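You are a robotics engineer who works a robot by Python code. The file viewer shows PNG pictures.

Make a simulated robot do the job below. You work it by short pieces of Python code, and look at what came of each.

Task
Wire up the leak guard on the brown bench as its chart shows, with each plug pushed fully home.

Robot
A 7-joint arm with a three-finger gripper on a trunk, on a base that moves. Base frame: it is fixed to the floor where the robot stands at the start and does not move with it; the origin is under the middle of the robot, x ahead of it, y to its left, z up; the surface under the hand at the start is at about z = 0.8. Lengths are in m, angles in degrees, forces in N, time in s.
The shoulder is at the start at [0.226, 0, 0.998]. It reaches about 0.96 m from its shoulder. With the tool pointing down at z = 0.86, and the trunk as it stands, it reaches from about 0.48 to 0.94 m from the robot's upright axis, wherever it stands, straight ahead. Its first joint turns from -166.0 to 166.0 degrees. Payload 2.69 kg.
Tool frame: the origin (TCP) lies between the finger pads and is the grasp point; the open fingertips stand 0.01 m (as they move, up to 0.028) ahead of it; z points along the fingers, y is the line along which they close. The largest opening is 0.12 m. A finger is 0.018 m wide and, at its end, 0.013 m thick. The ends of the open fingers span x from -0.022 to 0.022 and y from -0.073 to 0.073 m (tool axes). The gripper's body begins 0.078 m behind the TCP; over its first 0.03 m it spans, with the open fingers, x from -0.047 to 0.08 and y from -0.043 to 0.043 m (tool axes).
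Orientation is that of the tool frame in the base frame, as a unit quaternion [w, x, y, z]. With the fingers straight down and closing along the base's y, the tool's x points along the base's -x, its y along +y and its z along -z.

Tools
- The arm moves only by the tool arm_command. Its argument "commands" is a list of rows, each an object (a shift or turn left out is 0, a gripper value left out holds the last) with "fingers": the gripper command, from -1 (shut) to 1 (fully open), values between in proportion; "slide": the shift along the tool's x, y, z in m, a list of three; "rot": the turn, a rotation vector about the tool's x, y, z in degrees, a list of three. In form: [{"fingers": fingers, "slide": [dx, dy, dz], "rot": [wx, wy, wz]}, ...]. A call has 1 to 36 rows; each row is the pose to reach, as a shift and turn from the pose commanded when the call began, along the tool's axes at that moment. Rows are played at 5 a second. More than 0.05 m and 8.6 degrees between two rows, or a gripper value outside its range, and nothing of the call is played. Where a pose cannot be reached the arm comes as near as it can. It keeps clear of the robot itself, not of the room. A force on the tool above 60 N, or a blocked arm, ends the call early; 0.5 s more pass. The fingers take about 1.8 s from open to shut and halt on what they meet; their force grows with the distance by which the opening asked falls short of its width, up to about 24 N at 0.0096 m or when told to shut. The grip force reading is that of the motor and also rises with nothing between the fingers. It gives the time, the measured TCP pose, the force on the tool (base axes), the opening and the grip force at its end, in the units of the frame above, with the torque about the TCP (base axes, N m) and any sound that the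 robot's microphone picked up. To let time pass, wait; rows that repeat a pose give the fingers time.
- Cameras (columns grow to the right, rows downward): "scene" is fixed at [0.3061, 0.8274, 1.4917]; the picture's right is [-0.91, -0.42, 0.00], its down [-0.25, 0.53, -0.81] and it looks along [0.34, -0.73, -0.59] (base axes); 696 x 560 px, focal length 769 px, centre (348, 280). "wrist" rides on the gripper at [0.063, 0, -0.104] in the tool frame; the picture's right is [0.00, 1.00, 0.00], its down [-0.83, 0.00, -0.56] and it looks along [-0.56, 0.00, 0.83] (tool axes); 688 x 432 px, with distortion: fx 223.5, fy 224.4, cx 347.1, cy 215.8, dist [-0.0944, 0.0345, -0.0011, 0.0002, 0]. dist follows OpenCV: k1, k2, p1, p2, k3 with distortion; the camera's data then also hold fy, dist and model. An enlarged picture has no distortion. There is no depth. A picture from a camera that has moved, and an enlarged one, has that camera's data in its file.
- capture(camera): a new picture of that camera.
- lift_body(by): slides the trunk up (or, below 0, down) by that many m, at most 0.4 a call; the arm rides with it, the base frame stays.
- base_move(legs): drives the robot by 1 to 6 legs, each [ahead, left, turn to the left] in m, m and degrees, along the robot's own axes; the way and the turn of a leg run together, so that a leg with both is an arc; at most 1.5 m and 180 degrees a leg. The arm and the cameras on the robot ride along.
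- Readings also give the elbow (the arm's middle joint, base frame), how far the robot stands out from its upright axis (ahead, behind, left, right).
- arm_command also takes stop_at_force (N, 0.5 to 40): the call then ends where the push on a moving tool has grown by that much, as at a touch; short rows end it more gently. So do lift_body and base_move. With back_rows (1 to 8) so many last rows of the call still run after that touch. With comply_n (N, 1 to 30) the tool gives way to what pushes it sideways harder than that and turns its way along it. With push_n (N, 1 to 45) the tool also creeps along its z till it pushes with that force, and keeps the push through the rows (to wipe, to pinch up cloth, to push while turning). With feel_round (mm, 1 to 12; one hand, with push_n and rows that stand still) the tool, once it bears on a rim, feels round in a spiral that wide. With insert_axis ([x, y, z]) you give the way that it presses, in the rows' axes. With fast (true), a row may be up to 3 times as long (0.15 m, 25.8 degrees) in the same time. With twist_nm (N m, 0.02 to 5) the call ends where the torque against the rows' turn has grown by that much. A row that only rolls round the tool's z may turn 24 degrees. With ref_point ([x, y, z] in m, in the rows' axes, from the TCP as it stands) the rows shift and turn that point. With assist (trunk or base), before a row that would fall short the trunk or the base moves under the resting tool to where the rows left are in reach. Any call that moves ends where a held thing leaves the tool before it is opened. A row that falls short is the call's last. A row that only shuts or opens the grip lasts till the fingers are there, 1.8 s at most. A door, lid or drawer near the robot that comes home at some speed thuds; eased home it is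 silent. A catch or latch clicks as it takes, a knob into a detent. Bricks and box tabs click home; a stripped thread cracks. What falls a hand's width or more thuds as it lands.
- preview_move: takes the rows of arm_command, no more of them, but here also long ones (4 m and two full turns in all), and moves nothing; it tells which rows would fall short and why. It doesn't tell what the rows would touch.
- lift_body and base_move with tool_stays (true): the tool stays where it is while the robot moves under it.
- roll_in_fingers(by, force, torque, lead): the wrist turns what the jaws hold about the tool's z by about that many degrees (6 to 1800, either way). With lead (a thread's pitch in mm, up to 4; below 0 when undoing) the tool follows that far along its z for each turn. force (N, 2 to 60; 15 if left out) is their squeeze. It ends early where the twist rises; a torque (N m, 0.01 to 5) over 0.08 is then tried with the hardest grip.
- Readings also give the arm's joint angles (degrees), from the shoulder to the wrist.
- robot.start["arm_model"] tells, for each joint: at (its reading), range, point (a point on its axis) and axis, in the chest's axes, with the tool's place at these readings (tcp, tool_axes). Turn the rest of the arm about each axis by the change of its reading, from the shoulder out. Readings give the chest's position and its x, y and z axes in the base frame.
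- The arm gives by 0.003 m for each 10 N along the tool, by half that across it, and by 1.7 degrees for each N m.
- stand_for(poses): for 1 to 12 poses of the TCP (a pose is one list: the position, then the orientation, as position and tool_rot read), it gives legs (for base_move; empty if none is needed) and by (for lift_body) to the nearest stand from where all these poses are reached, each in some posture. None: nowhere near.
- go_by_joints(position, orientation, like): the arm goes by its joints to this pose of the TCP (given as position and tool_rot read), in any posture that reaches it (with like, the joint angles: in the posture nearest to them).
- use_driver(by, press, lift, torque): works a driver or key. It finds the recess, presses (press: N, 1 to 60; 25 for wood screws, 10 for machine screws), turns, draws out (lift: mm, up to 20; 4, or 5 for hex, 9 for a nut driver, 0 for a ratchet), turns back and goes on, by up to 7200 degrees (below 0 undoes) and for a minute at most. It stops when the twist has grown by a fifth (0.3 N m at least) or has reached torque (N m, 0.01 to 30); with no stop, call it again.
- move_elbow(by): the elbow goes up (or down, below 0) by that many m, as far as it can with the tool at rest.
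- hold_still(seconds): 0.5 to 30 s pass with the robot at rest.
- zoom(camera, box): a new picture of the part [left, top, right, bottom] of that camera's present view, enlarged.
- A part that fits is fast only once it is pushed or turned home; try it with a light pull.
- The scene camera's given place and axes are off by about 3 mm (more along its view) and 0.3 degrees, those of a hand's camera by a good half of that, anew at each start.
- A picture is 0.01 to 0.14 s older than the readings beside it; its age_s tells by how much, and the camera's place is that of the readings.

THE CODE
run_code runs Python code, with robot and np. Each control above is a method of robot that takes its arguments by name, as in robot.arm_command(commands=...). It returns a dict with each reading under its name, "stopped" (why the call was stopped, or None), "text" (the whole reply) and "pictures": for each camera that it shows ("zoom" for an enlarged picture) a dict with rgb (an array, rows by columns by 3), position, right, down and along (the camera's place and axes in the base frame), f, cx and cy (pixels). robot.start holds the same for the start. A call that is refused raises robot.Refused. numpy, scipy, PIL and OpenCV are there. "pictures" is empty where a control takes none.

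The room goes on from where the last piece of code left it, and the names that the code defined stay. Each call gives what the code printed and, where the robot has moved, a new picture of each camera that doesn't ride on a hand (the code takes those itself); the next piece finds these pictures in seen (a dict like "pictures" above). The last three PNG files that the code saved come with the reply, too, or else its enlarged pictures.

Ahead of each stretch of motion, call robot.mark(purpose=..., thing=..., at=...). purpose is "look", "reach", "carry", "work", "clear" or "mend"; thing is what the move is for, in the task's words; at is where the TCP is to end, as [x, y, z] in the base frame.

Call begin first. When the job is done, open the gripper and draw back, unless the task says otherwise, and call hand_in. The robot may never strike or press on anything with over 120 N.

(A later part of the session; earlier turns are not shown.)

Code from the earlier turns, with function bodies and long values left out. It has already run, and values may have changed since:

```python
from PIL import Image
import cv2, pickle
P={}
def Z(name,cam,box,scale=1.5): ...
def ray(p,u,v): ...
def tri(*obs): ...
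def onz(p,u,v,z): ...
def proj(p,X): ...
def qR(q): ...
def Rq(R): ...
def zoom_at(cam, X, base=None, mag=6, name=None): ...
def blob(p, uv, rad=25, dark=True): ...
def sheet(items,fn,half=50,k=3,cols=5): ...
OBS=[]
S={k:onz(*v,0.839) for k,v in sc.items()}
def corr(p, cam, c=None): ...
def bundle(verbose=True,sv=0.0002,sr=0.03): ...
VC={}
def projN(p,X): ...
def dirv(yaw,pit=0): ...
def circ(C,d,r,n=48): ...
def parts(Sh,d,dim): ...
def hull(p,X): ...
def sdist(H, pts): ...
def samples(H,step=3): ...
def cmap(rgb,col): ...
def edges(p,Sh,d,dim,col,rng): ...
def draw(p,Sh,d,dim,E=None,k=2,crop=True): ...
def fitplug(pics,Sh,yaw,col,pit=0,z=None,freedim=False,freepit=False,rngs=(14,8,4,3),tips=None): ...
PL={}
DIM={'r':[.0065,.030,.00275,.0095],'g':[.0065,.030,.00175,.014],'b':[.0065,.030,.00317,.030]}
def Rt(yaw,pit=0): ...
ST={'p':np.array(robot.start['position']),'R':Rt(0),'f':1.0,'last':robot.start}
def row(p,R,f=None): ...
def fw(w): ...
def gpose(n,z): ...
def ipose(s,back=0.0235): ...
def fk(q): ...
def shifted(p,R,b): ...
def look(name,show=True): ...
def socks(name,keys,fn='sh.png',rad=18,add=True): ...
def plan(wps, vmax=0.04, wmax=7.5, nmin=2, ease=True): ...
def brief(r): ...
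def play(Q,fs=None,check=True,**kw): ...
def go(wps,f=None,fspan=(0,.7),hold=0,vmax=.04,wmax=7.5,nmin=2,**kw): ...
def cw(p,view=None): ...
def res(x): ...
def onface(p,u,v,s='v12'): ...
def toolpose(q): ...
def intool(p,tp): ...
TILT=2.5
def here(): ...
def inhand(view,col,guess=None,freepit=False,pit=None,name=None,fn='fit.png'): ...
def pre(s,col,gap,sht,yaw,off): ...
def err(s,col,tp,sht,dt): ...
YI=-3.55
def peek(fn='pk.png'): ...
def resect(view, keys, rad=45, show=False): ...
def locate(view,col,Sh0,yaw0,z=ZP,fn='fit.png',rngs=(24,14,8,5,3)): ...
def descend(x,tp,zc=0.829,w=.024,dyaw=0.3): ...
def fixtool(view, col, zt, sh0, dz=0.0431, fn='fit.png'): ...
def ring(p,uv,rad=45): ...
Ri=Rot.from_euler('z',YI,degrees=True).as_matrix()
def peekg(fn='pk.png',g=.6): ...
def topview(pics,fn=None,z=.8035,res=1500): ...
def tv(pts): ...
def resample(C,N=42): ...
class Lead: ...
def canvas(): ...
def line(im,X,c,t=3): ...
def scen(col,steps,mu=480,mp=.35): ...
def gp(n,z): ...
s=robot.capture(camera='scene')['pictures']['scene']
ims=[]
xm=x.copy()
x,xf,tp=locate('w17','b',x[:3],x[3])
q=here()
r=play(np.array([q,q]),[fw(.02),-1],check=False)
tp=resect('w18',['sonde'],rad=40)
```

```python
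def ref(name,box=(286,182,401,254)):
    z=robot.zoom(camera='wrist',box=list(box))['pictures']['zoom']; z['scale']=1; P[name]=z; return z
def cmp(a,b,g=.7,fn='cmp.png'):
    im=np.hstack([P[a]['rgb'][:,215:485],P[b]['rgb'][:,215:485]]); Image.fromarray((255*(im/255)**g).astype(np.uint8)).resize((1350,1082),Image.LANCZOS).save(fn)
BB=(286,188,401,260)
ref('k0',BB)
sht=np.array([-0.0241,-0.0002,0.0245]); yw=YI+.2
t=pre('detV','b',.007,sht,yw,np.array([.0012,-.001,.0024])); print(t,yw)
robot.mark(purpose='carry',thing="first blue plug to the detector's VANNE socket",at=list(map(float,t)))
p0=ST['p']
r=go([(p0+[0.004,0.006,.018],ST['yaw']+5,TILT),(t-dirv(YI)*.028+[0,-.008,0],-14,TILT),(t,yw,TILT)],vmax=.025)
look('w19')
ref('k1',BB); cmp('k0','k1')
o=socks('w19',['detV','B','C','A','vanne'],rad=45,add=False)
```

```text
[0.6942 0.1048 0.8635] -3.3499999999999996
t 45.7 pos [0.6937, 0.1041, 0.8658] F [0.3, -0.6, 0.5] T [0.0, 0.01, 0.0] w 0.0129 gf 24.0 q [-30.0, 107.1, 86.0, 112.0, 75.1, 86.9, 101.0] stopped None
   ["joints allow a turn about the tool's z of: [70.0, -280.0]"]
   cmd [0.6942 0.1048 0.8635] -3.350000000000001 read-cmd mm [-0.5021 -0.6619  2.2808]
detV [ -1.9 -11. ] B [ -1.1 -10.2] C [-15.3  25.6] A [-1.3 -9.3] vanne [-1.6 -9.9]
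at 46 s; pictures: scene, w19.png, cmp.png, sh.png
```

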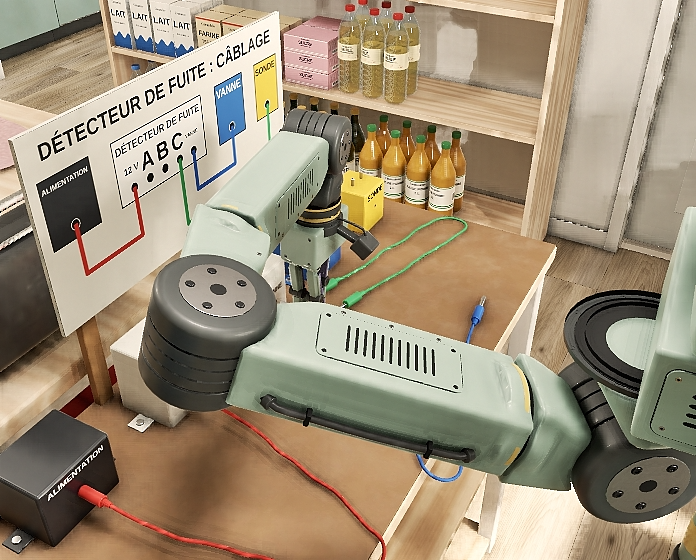

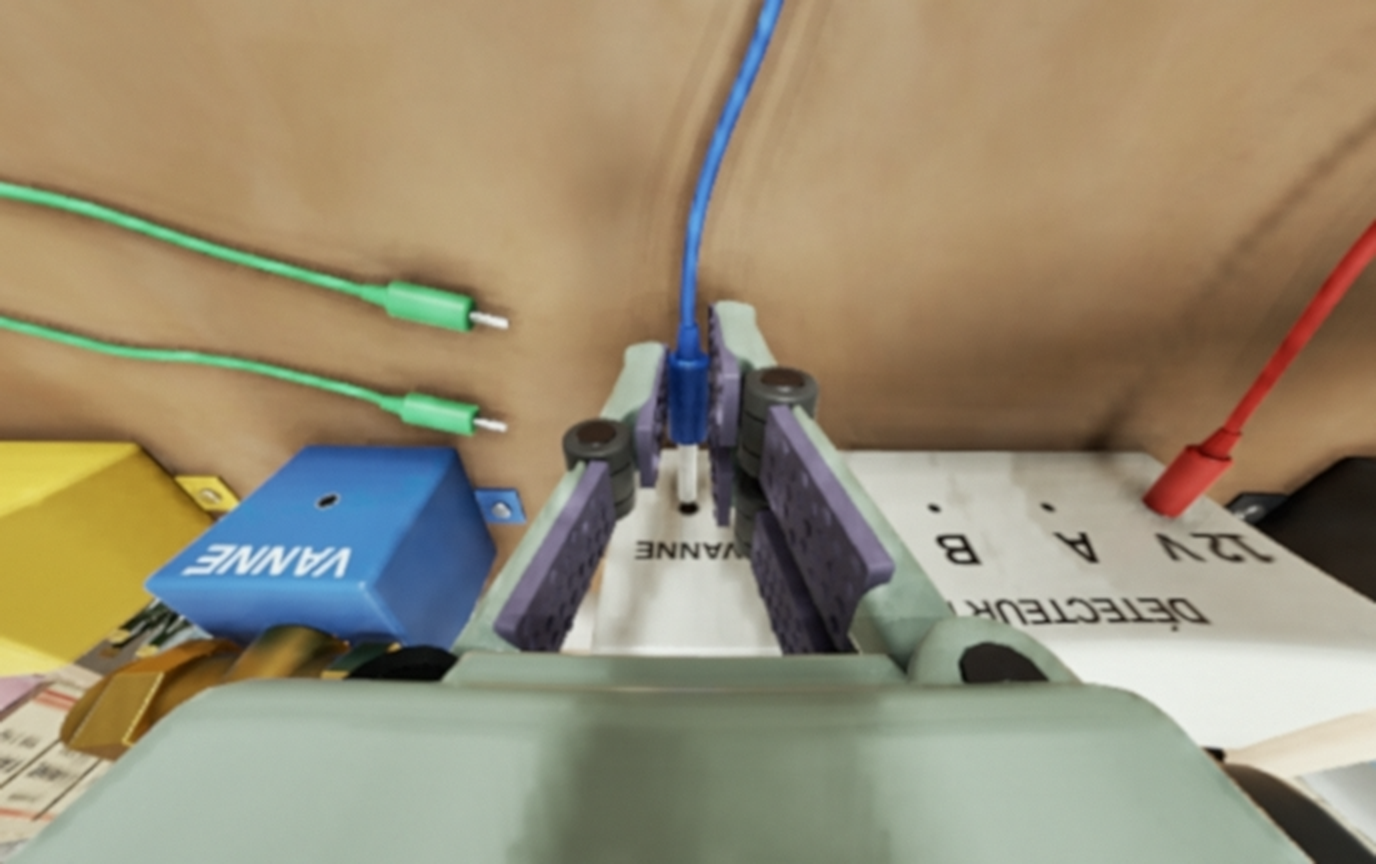

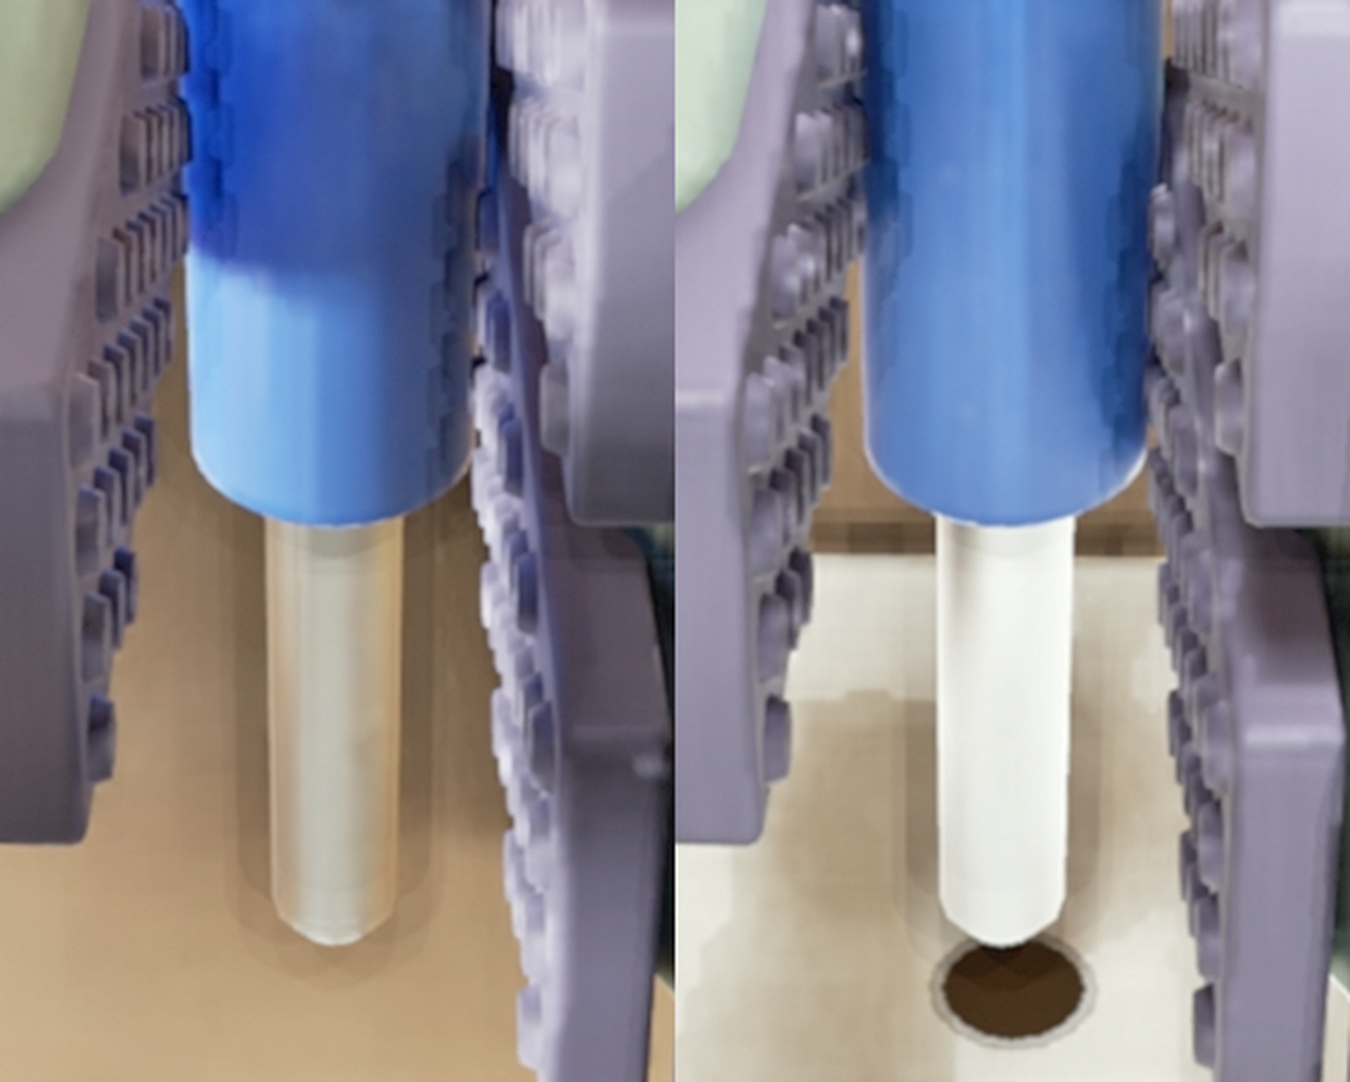

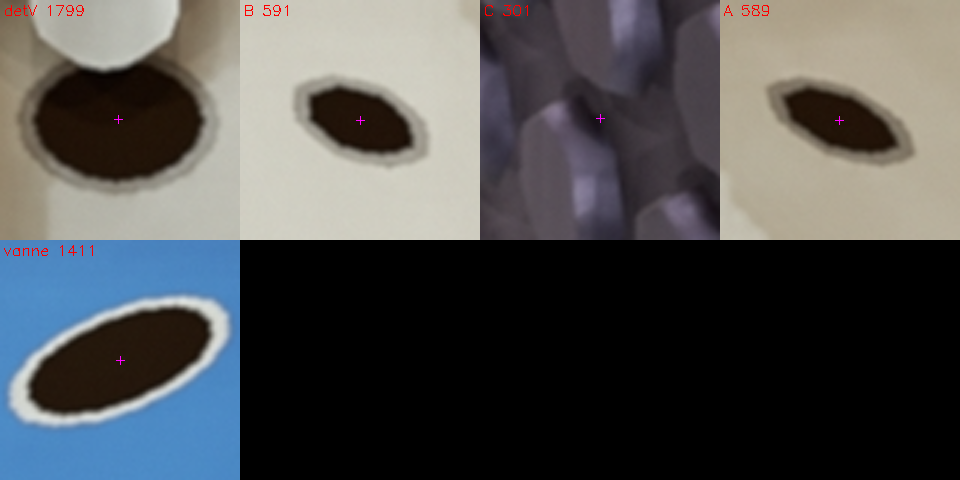

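```python
OBS.extend([k for k in o if k[0] in('A','B','vanne')]); 
kk=[k for k in o if k[0]=='detV'][0]; OBS.append((kk[0],kk[1],kk[2],kk[3]+[0,-.4]))
bundle(0,sv=0.0007,sr=0.04); print(VC['w19']*1000)
tp=toolpose(cw(P['w19'],'w19')); print(tp[0]-ST['p'])
def pinline(name,view,picks,sht,dz=.0436):
    # picks: pin centre (u,v) in the picture; gives shoulder and direction in the tool
    q=cw(P[name],view); t=intool(q,toolpose(q)); n=np.array([dz,0,.999]); X=[]
    for u,v in picks:
        o_,d=ray(t,u,v); X.append(o_+d*((sht-o_)@n)/(d@n))
    d=X[1]-X[0]; d/=np.linalg.norm(d); s=X[0]+d*(sht[0]-X[0][0])/d[0]; print(s,d); return s,d
def cp(u,v): return ((u-675)/2.5+215,v/2.5)
sht,dt=pinline('k1','w19',[cp(1006,540),cp(1002.5,880)],np.array([-0.0241,-0.0002,0.0245]))
e=err('detV','b',tp,sht,dt)
q=cw(P['k1'],'w19'); im=draw(q,tp[0]+tp[1]@sht,tp[1]@dt,DIM['b'],None,k=2,crop=False); q2=dict(q,scale=2)
cv2.polylines(im,[((projN(q2,circ(S['detV'],dirv(YI),.0036))-.5)*16).astype(np.int32)],True,(0,255,255),1,cv2.LINE_AA,4)
Image.fromarray(im).save('fit.png')
```

```text
[ 0.1615  1.1588 -0.0328 -0.1578  0.0017 -0.1099]
[ 0.0012 -0.0016  0.0036]
[-0.0241 -0.0003  0.0245] [-0.999  -0.0091  0.0436]
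socket - tip (along,left,up) mm [ 6.7695  0.6544 -1.5087] plug yaw -3.7424151310632703 pitch 0.08602968789818685
at 46 s; pictures: fit.png
```

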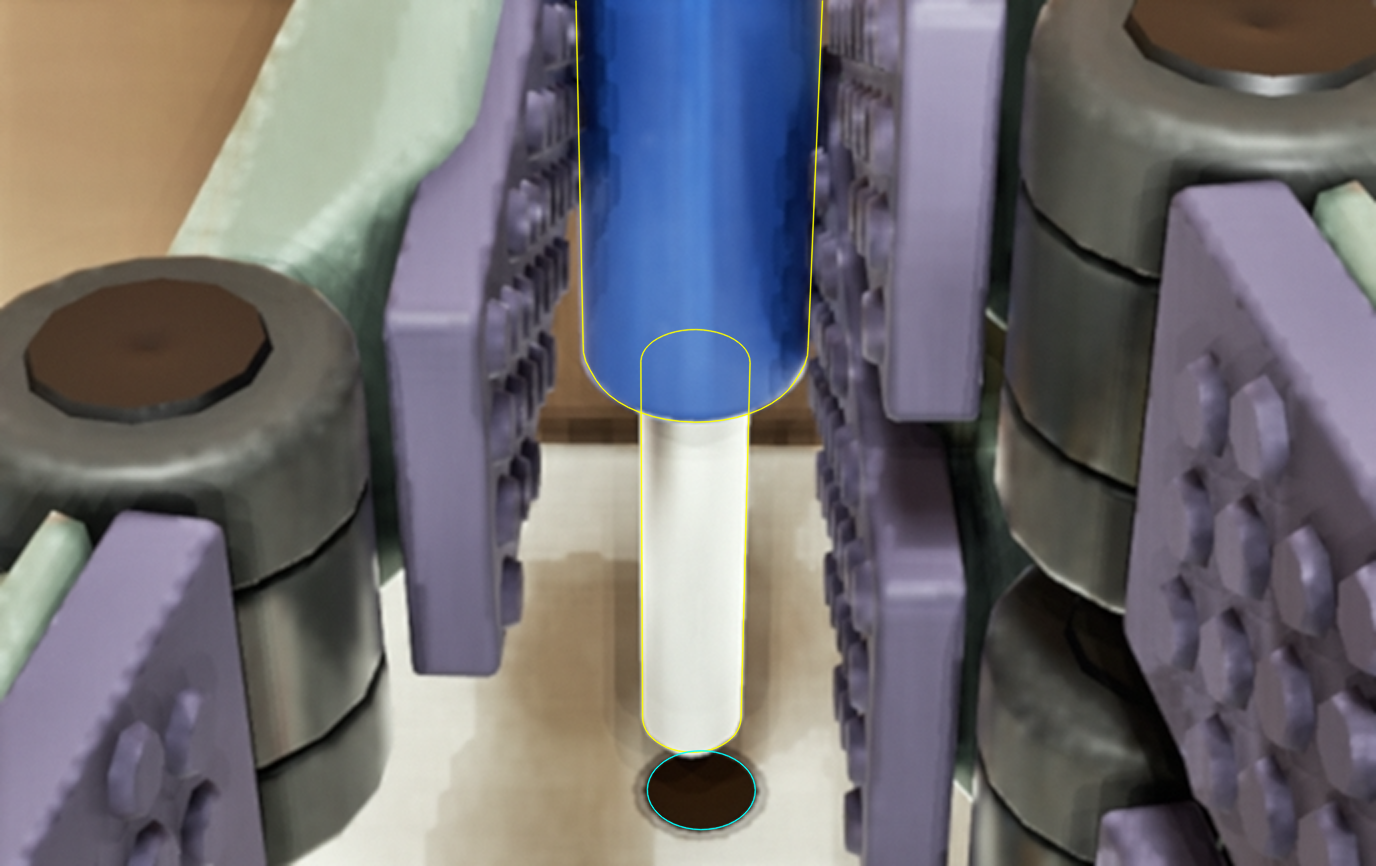

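```python
robot.mark(purpose='work',thing="push the blue plug into the detector's VANNE socket",at=list(map(float,ST['p']+Ri@[.037,.0005,-.0012])))
p0=ST['p']+Ri@[0,.0005,-.0012]; yw=ST['yaw']+.15
Q=np.array([np.r_[p0+Ri@[a,0,0],yw,TILT] for a in(.002,.004,.006,.008,.010,.012)])
r=play(Q,stop_at_force=7)
ref('k2',BB); cmp('k1','k2'); look('w20',show=False)
tp=resect('w20',['A','B','vanne']); e=err('detV','b',tp,sht,dt)
```

```text
t 47.2 pos [0.7065, 0.104, 0.8614] F [0.2, 0.0, 0.1] T [0.03, 0.02, 0.01] w 0.0129 gf 24.2 q [-29.5, 106.7, 86.7, 109.9, 75.6, 87.0, 102.7] stopped None
   ["joints allow a turn about the tool's z of: [70.0, -280.0]"]
   cmd [0.7062 0.1045 0.8623] -3.200000000000001 read-cmd mm [ 0.29   -0.5179 -0.9192]
resect w20 [ 0.68  0.62  0.33 -0.06  0.42  0.79] [ 0.5 -0.  -0.7  0.7  0.2 -0.5]
socket - tip (along,left,up) mm [-4.9679  0.0269  1.1282] plug yaw -3.851701567716821 pitch -0.066314137151356
at 47 s; pictures: scene, cmp.png
```

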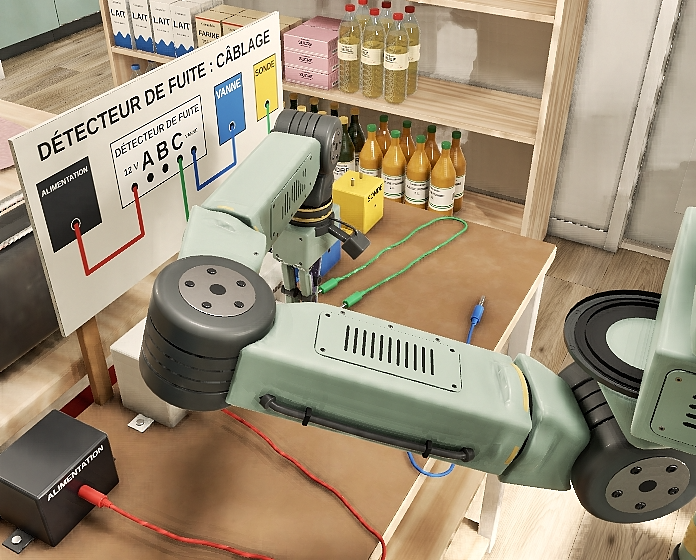

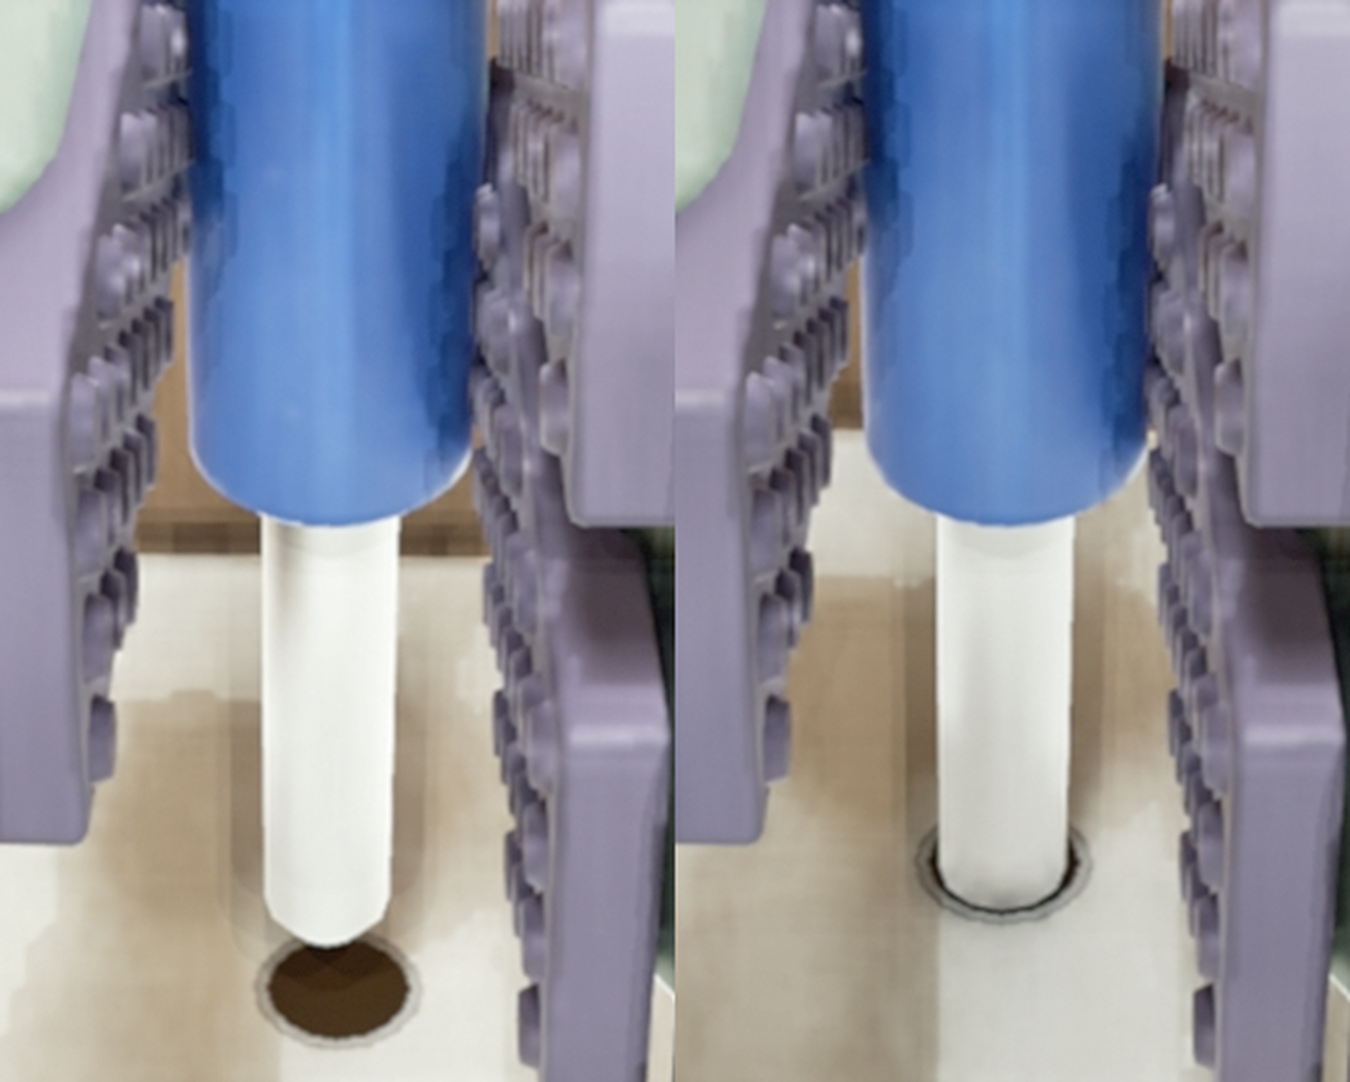

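```python
Q=np.array([np.r_[p0+Ri@[a,0,.0004*min(1,(a-.012)/.015)],yw,TILT+b] for a,b in((.015,0),(.019,0),(.023,0),(.027,0),(.0305,0),(.0335,.1),(.036,.15),(.038,.2),(.040,.3),(.0415,.4),(.043,.5),(.043,.5),(.043,.5))])
r=play(Q,stop_at_force=22)
z=peekg(); look('w21',show=False)
tp=resect('w21',['A','B','vanne']); e=err('detV','b',tp,sht,dt)
```

```text
t 50.0 pos [0.7338, 0.103, 0.8628] F [-12.5, 2.5, -0.7] T [0.02, 0.29, 0.06] w 0.0129 gf 24.2 q [-28.0, 106.0, 87.7, 104.7, 76.2, 87.4, 106.4] stopped None
   ['mean force: [-12.58, 2.23, -1.53]', "joints allow a turn about the tool's z of: [60.0, -280.0]", 'heard: snap']
   cmd [0.7372 0.1026 0.8627] -3.200000000000001 read-cmd mm [-3.3505  0.4016  0.0808]
resect w21 [ 0.21  0.32 -0.   -0.04  0.21  0.85] [ 0.4  0.1 -0.4  0.5  0.1 -0.5]
socket - tip (along,left,up) mm [-31.2632   0.1605   1.3181] plug yaw -3.9024443824030506 pitch -0.009442928203232124
at 50 s; pictures: scene, pk.png
```

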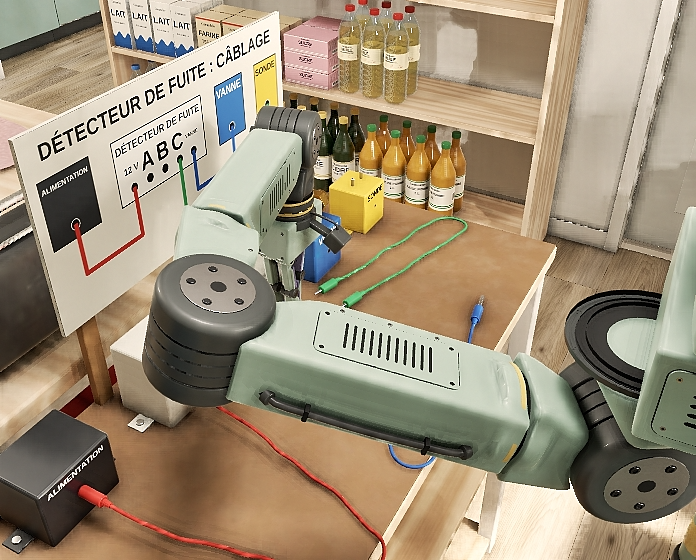

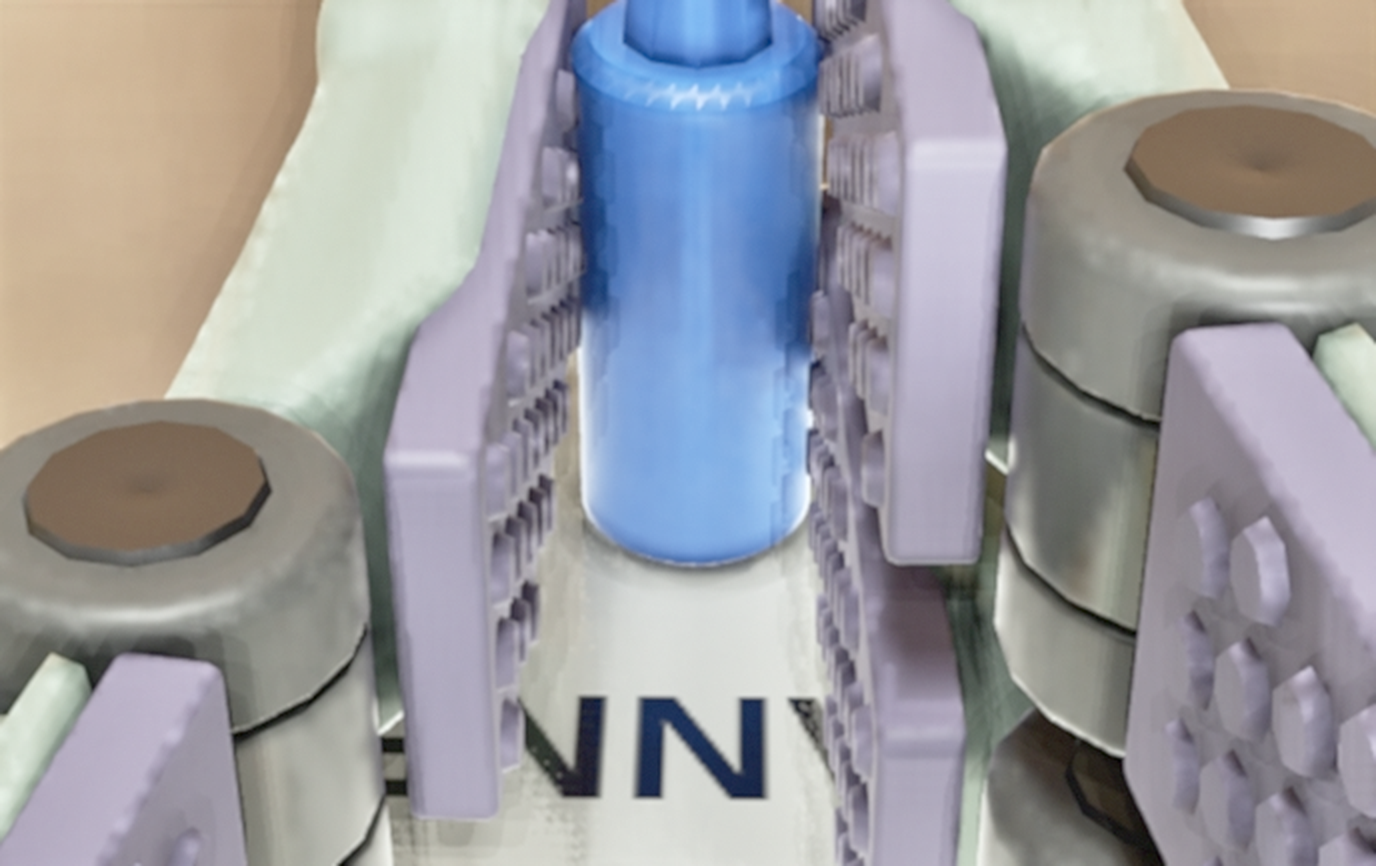

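```python
p0=p0+[0,0,.0001]
robot.mark(purpose='work',thing="light pull on the blue plug in the detector's VANNE socket",at=list(map(float,p0+Ri@[.0365,0,0])))
Q=np.array([np.r_[p0+Ri@[a,0,0],yw,TILT+b] for a,b in((.040,.2),(.0378,0),(.0365,-.1),(.0365,-.1),(.0365,-.1))])
r=play(Q)
z=peekg(); look('w22',show=False)
tp=resect('w22',['A','B','vanne']); e=err('detV','b',tp,sht,dt)
# gripper body in the tool frame, from the scene picture
ts=intool(corr(P['e0'],'scene'),toolpose(cw(P['w16'],'w16')))
for nm,u,v in [('side rear bottom',680,640),('side front bottom',816,490),('side rear top',705,350),('side front top',848,205),('thumb knuckle',698,850),('thumb prox top',708,615),('thumb prox low',680,825),('thumb tip',632,1080)]:
    o_,d=ray(ts,u,v); print(nm,[ (o_+d*(y-o_[1])/d[1]) for y in((-.043,-.041) if 'side' in nm else (-.027,-.032,-.037))])
a1=corr(P['a1'],'scene'); print('white top edge',onface(a1,600,485),onface(a1,900,225),onface(a1,1140,15))
```

```text
t 51.1 pos [0.7336, 0.103, 0.8626] F [4.6, -0.6, -1.4] T [-0.03, -0.03, -0.03] w 0.0129 gf 23.5 q [-28.1, 106.0, 87.6, 105.2, 76.5, 87.3, 106.0] stopped None
   ['mean force: [5.0, -0.84, -1.23]', "joints allow a turn about the tool's z of: [60.0, -280.0]"]
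   cmd [0.7307 0.103  0.8624] -3.200000000000001 read-cmd mm [ 2.937  -0.0009  0.1808]
resect w22 [-0.38  1.24 -1.17 -0.08 -0.1   0.43] [-0.  -0.2  0.1  0.8 -0.1 -0.3]
socket - tip (along,left,up) mm [-31.2798   0.1431   1.461 ] plug yaw -3.8147562302368025 pitch 0.21186794143858662
side rear bottom [array([ 0.029 , -0.043 , -0.0903]), array([ 0.0242, -0.041 , -0.0867])]
side front bottom [array([-0.0185, -0.043 , -0.0899]), array([-0.0237, -0.041 , -0.0863])]
side rear top [array([ 0.0301, -0.043 , -0.1405]), array([ 0.0252, -0.041 , -0.1372])]
side front top [array([-0.0188, -0.043 , -0.1392]), array([-0.024, -0.041, -0.136])]
thumb knuckle [array([-0.0258, -0.027 , -0.0123]), array([-0.0133, -0.032 , -0.0219]), array([-0.0009, -0.037 , -0.0315])]
thumb prox top [array([-0.0202, -0.027 , -0.0606]), array([-0.0079, -0.032 , -0.0695]), array([ 0.0045, -0.037 , -0.0784])]
thumb prox low [array([-0.0173, -0.027 , -0.0225]), array([-0.005 , -0.032 , -0.0319]), array([ 0.0074, -0.037 , -0.0414])]
thumb tip [array([-0.0076, -0.027 ,  0.0221]), array([ 0.0046, -0.032 ,  0.012 ]), array([ 0.0167, -0.037 ,  0.0019])]
white top edge [0.7652 0.2297 0.9016] [0.7602 0.1493 0.8992] [0.7557 0.0774 0.8975]
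at 51 s; pictures: scene, pk.png
```

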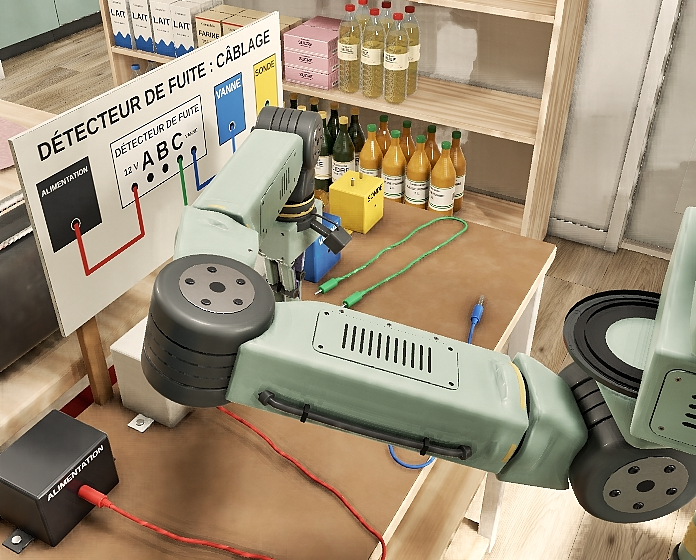

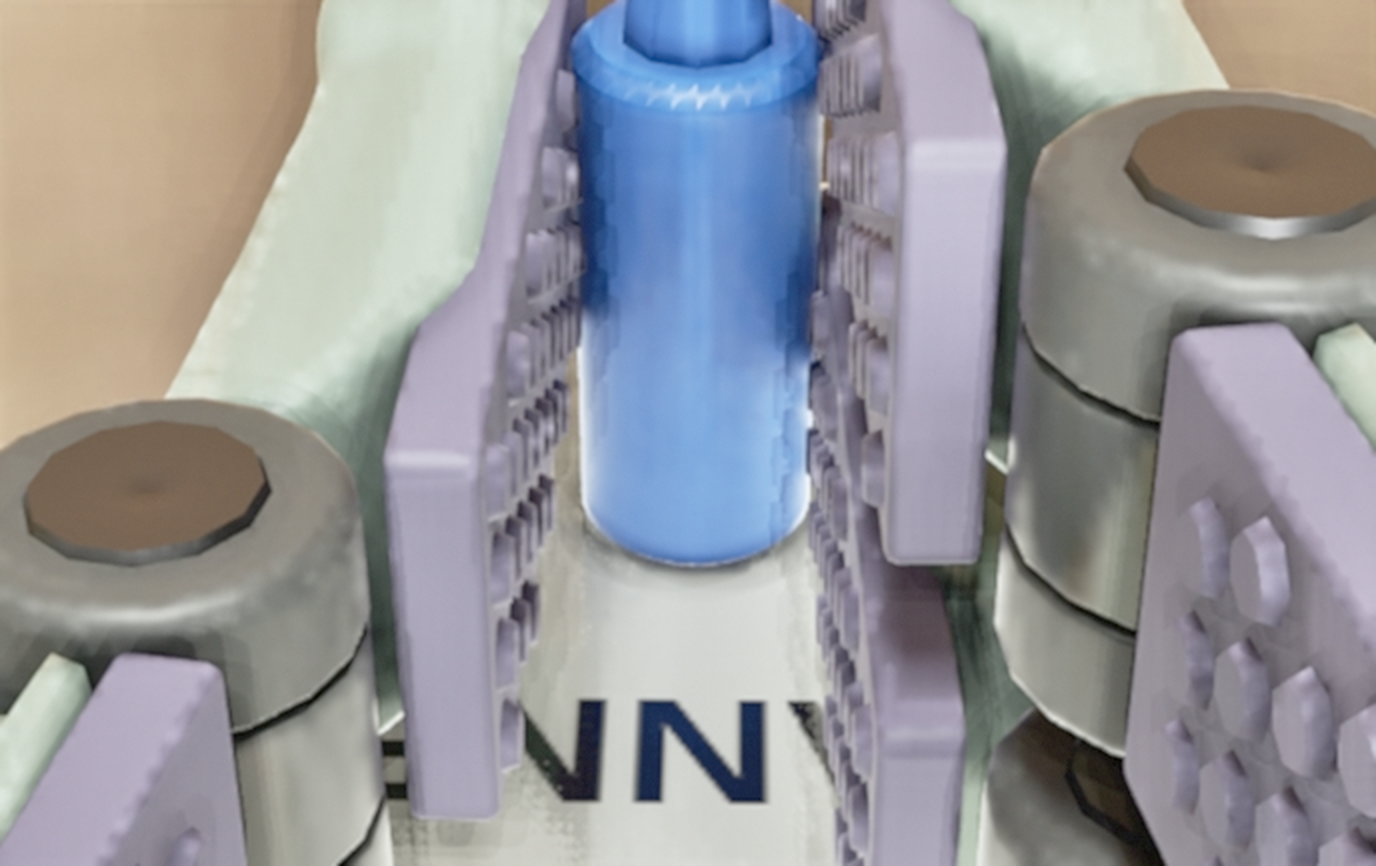

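```python
pn=p0+Ri@[.0383,0,0]
robot.mark(purpose='clear',thing="blue plug in the detector's VANNE socket",at=list(map(float,pn+Ri@[-.008,0,.022])))
r=play(np.array([np.r_[pn,yw,TILT]]*3),[fw(.028)]*3)
robot.mark(purpose='reach',thing='green plug beside the valve box',at=[0.733,0.009,0.8285])
r=go([(pn+Ri@[-.007,0,.020],yw,TILT),([0.704,0.066,0.890],42,1.5),([0.719,0.028,0.880],79,0),([0.732,0.019,0.864],85,0)],vmax=.025,f=fw(.025),fspan=(.4,.8))
look('w23')
```

```text
t 51.8 pos [0.7323, 0.1017, 0.861] F [-0.4, 1.1, -0.6] T [0.02, -0.02, 0.02] w 0.0275 gf 0.2 q [-28.1, 106.0, 87.6, 105.2, 76.5, 87.3, 106.0] stopped None
   ['mean force: [0.19, 0.02, 0.17]', "joints allow a turn about the tool's z of: [60.0, -280.0]"]
   cmd [0.7325 0.1029 0.8624] -3.200000000000001 read-cmd mm [-0.1595 -1.1894 -1.4192]
t 55.7 pos [0.7332, 0.0184, 0.8634] F [-0.1, -0.6, -0.7] T [-0.01, 0.03, -0.01] w 0.0253 gf 0.2 q [-14.2, 107.7, 92.2, 93.3, 72.1, 86.8, 16.6] stopped None
   ["joints allow a turn about the tool's z of: [150.0, -190.0]"]
   cmd [0.732 0.019 0.864] 85.0 read-cmd mm [ 1.2 -0.6 -0.6]
at 56 s; pictures: scene, w23.png
```

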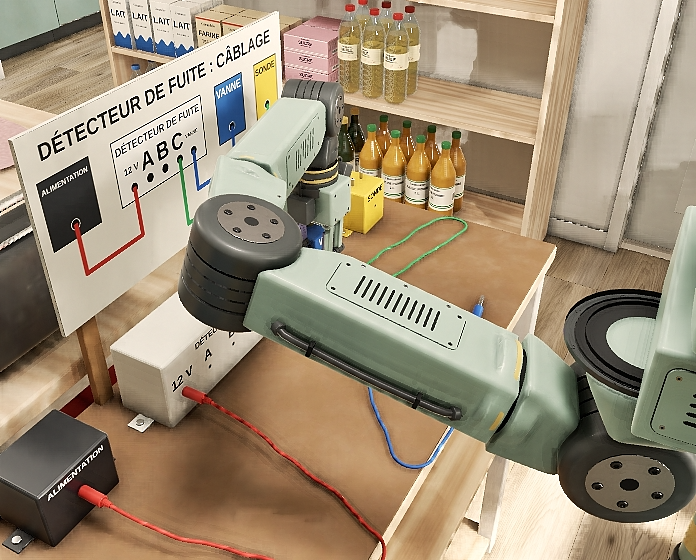

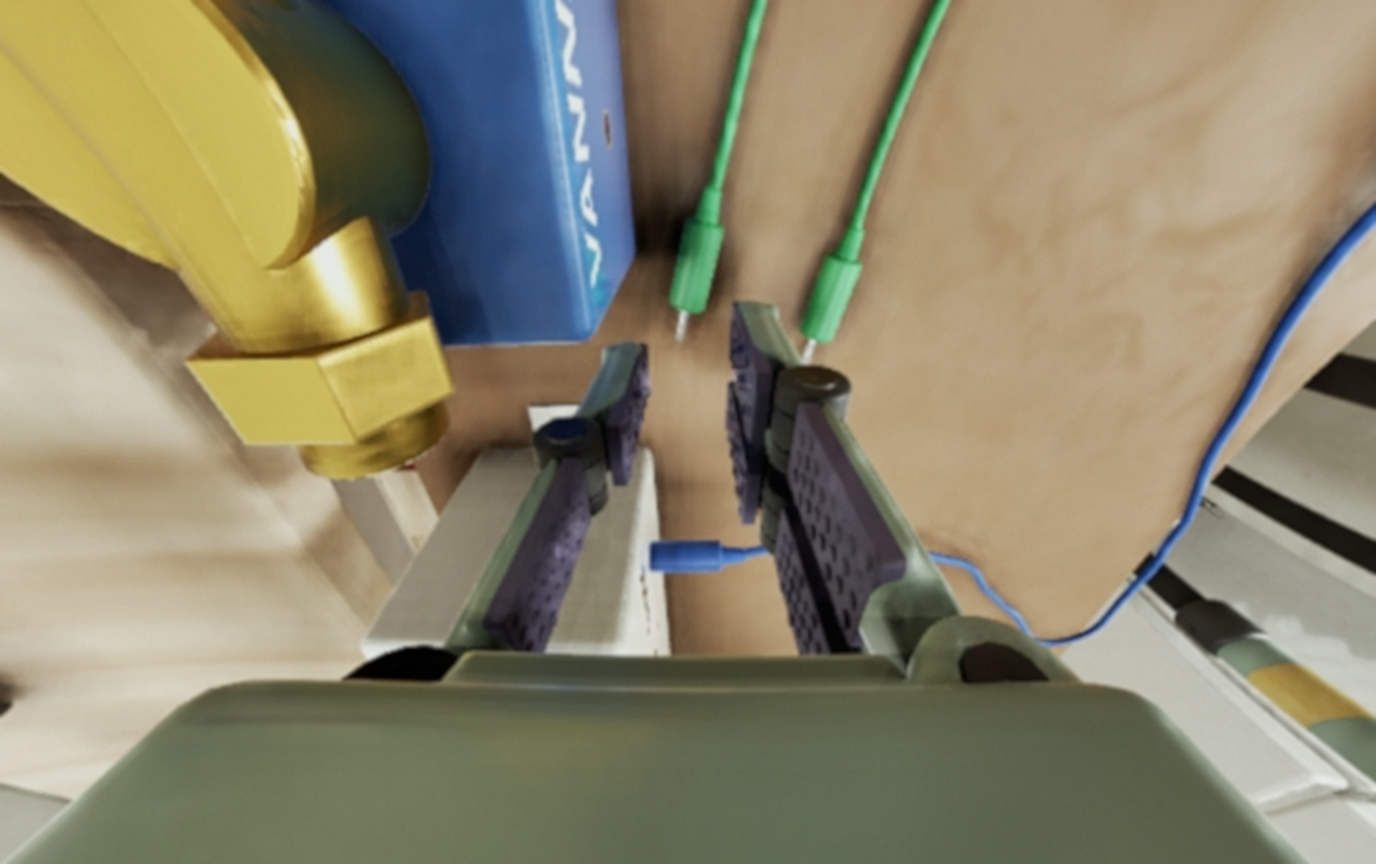

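```python
x,xf,tp=locate('w23','g',PL['g1'][:3],PL['g1'][3])
p=dict(cw(P['w23'],'w23'),scale=2)
print('box top side edge',onz(p,580,344,.8815),onz(p,450,347,.8815),'front bottom edge',onz(p,632,200,.803))
print('white corner',onz(p,650,450,.803))
x2,xf2,_=locate('w23','g',PL['g2'][:3],PL['g2'][3],fn='fit0.png')
```

```text
plug [ 0.7357  0.0068  0.8079 72.3639] in tool [ 0.0101 -0.0011  0.0578] | free depth [ 0.7357  0.0068  0.8079 72.372 ] [ 0.0101 -0.0011  0.0577] 204
tool [0.7355 0.0171 0.8656] off [ 0.0035 -0.0019  0.0016] rot [-0.0822  0.1477 -0.0098]
box top side edge [ 0.7555 -0.011   0.8815] [ 0.7835 -0.013   0.8815] front bottom edge [ 0.751 -0.03   0.803]
white corner [0.7584 0.0729 0.803 ]
plug [ 0.6879  0.0219  0.8079 72.5254] in tool [-0.0008  0.0478  0.0578] | free depth [ 0.6878  0.0221  0.8074 72.5143] [-0.001   0.0479  0.0583] 195
tool [0.7355 0.0171 0.8656] off [ 0.0035 -0.0019  0.0016] rot [-0.0822  0.1477 -0.0098]
at 56 s; pictures: fit.png, fit0.png
```

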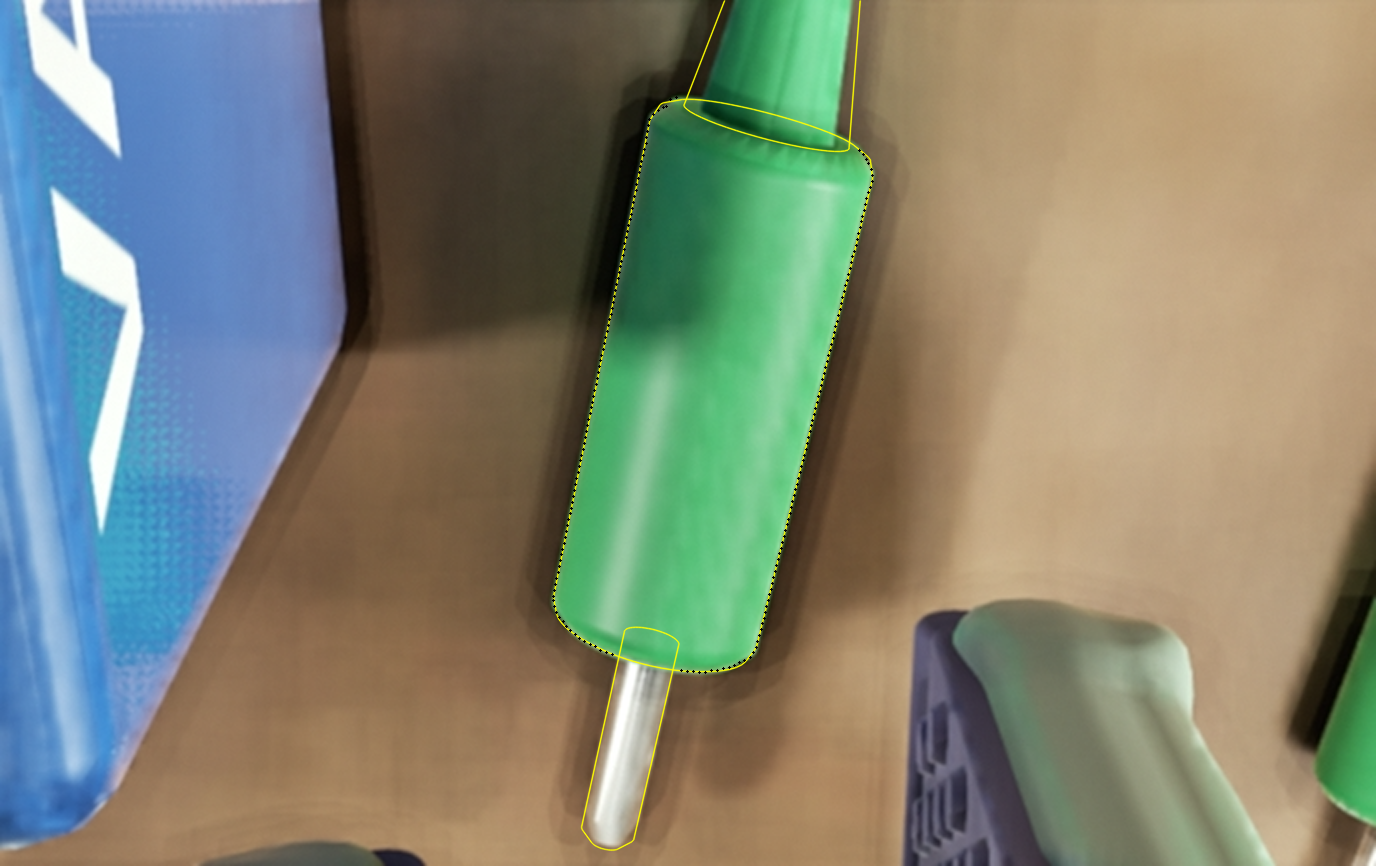

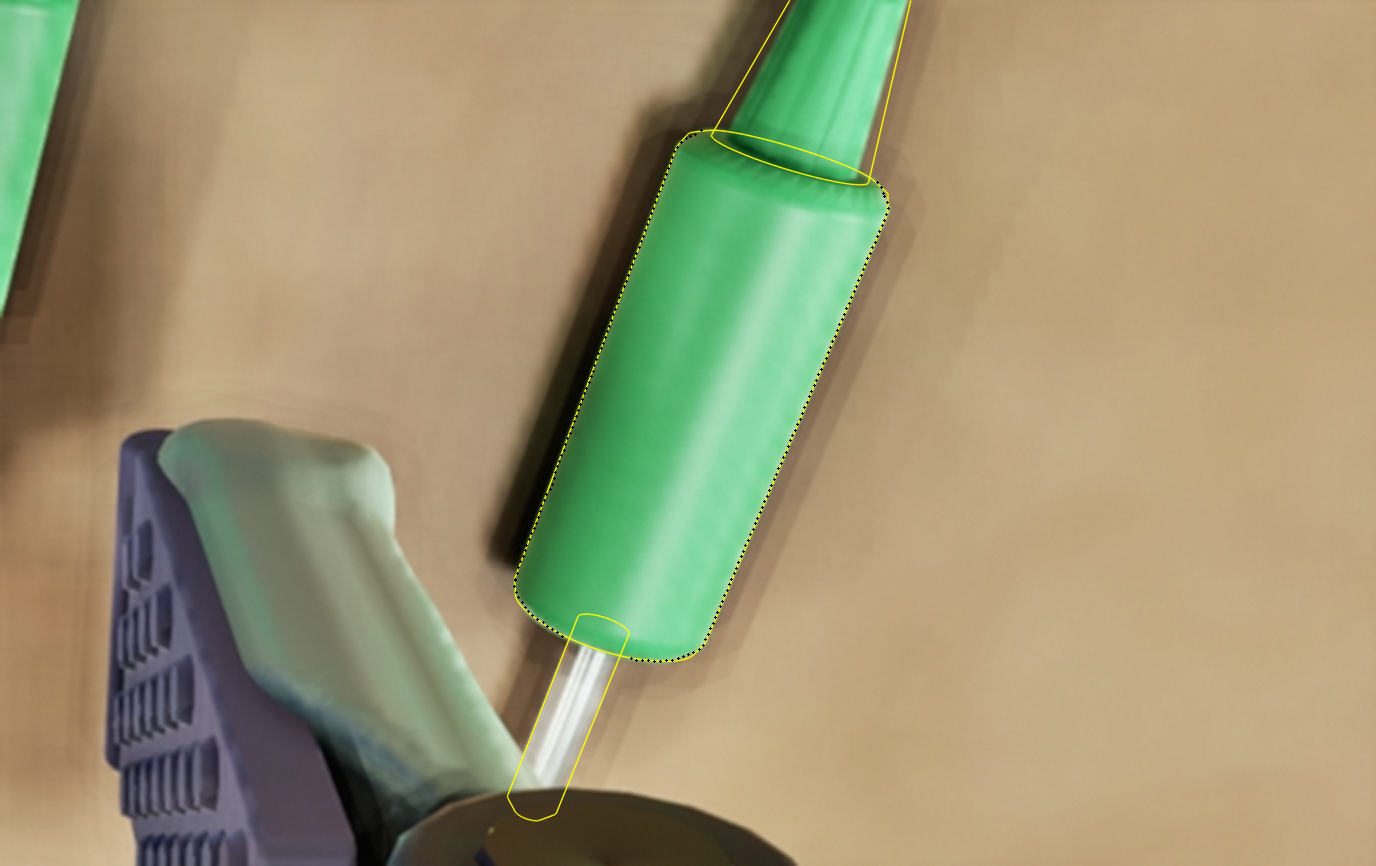

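```python
off=tp[0]-ST['p']
t=np.array([0.7343,0.0079,0])-off; t[2]=.8288
Q=plan([(t+[0,.002,.016],85,0),(t+[0,0,.003],85,0)],vmax=.012)
Q=np.vstack([Q]+[np.r_[t+[0,0,dz],85,0][None] for dz in(.0012,0)])
r=play(Q,stop_at_force=4)
if r['stopped'] is None:
    r=play(np.array([here()]),[-1],check=False)
z=robot.zoom(camera='wrist',box=[262,130,434,238])['pictures']['zoom']; Image.fromarray(z['rgb']).resize((1376,866),Image.LANCZOS).save('pk.png')
```

```text
t 57.8 pos [0.7321, 0.0085, 0.828] F [0.3, -0.2, -0.9] T [-0.01, -0.02, 0.0] w 0.0253 gf 0.0 q [-12.7, 105.2, 94.9, 93.8, 74.9, 84.0, 15.4] stopped None
   ["joints allow a turn about the tool's z of: [150.0, -190.0]"]
   cmd [0.7308 0.0098 0.8288] 85.0 read-cmd mm [ 1.3151 -1.275  -0.8   ]
t 58.6 pos [0.7321, 0.0085, 0.8279] F [0.0, 0.1, 0.2] T [-0.01, 0.02, 0.01] w 0.0128 gf 23.8 q [-12.8, 105.2, 95.0, 93.8, 74.9, 84.0, 15.4] stopped None
   ['mean force: [-0.08, 0.29, -0.13]', "joints allow a turn about the tool's z of: [150.0, -190.0]"]
   cmd [0.7308 0.0098 0.8288] 85.0 read-cmd mm [ 1.3151 -1.275  -0.9   ]
at 59 s; pictures: scene, pk.png
```

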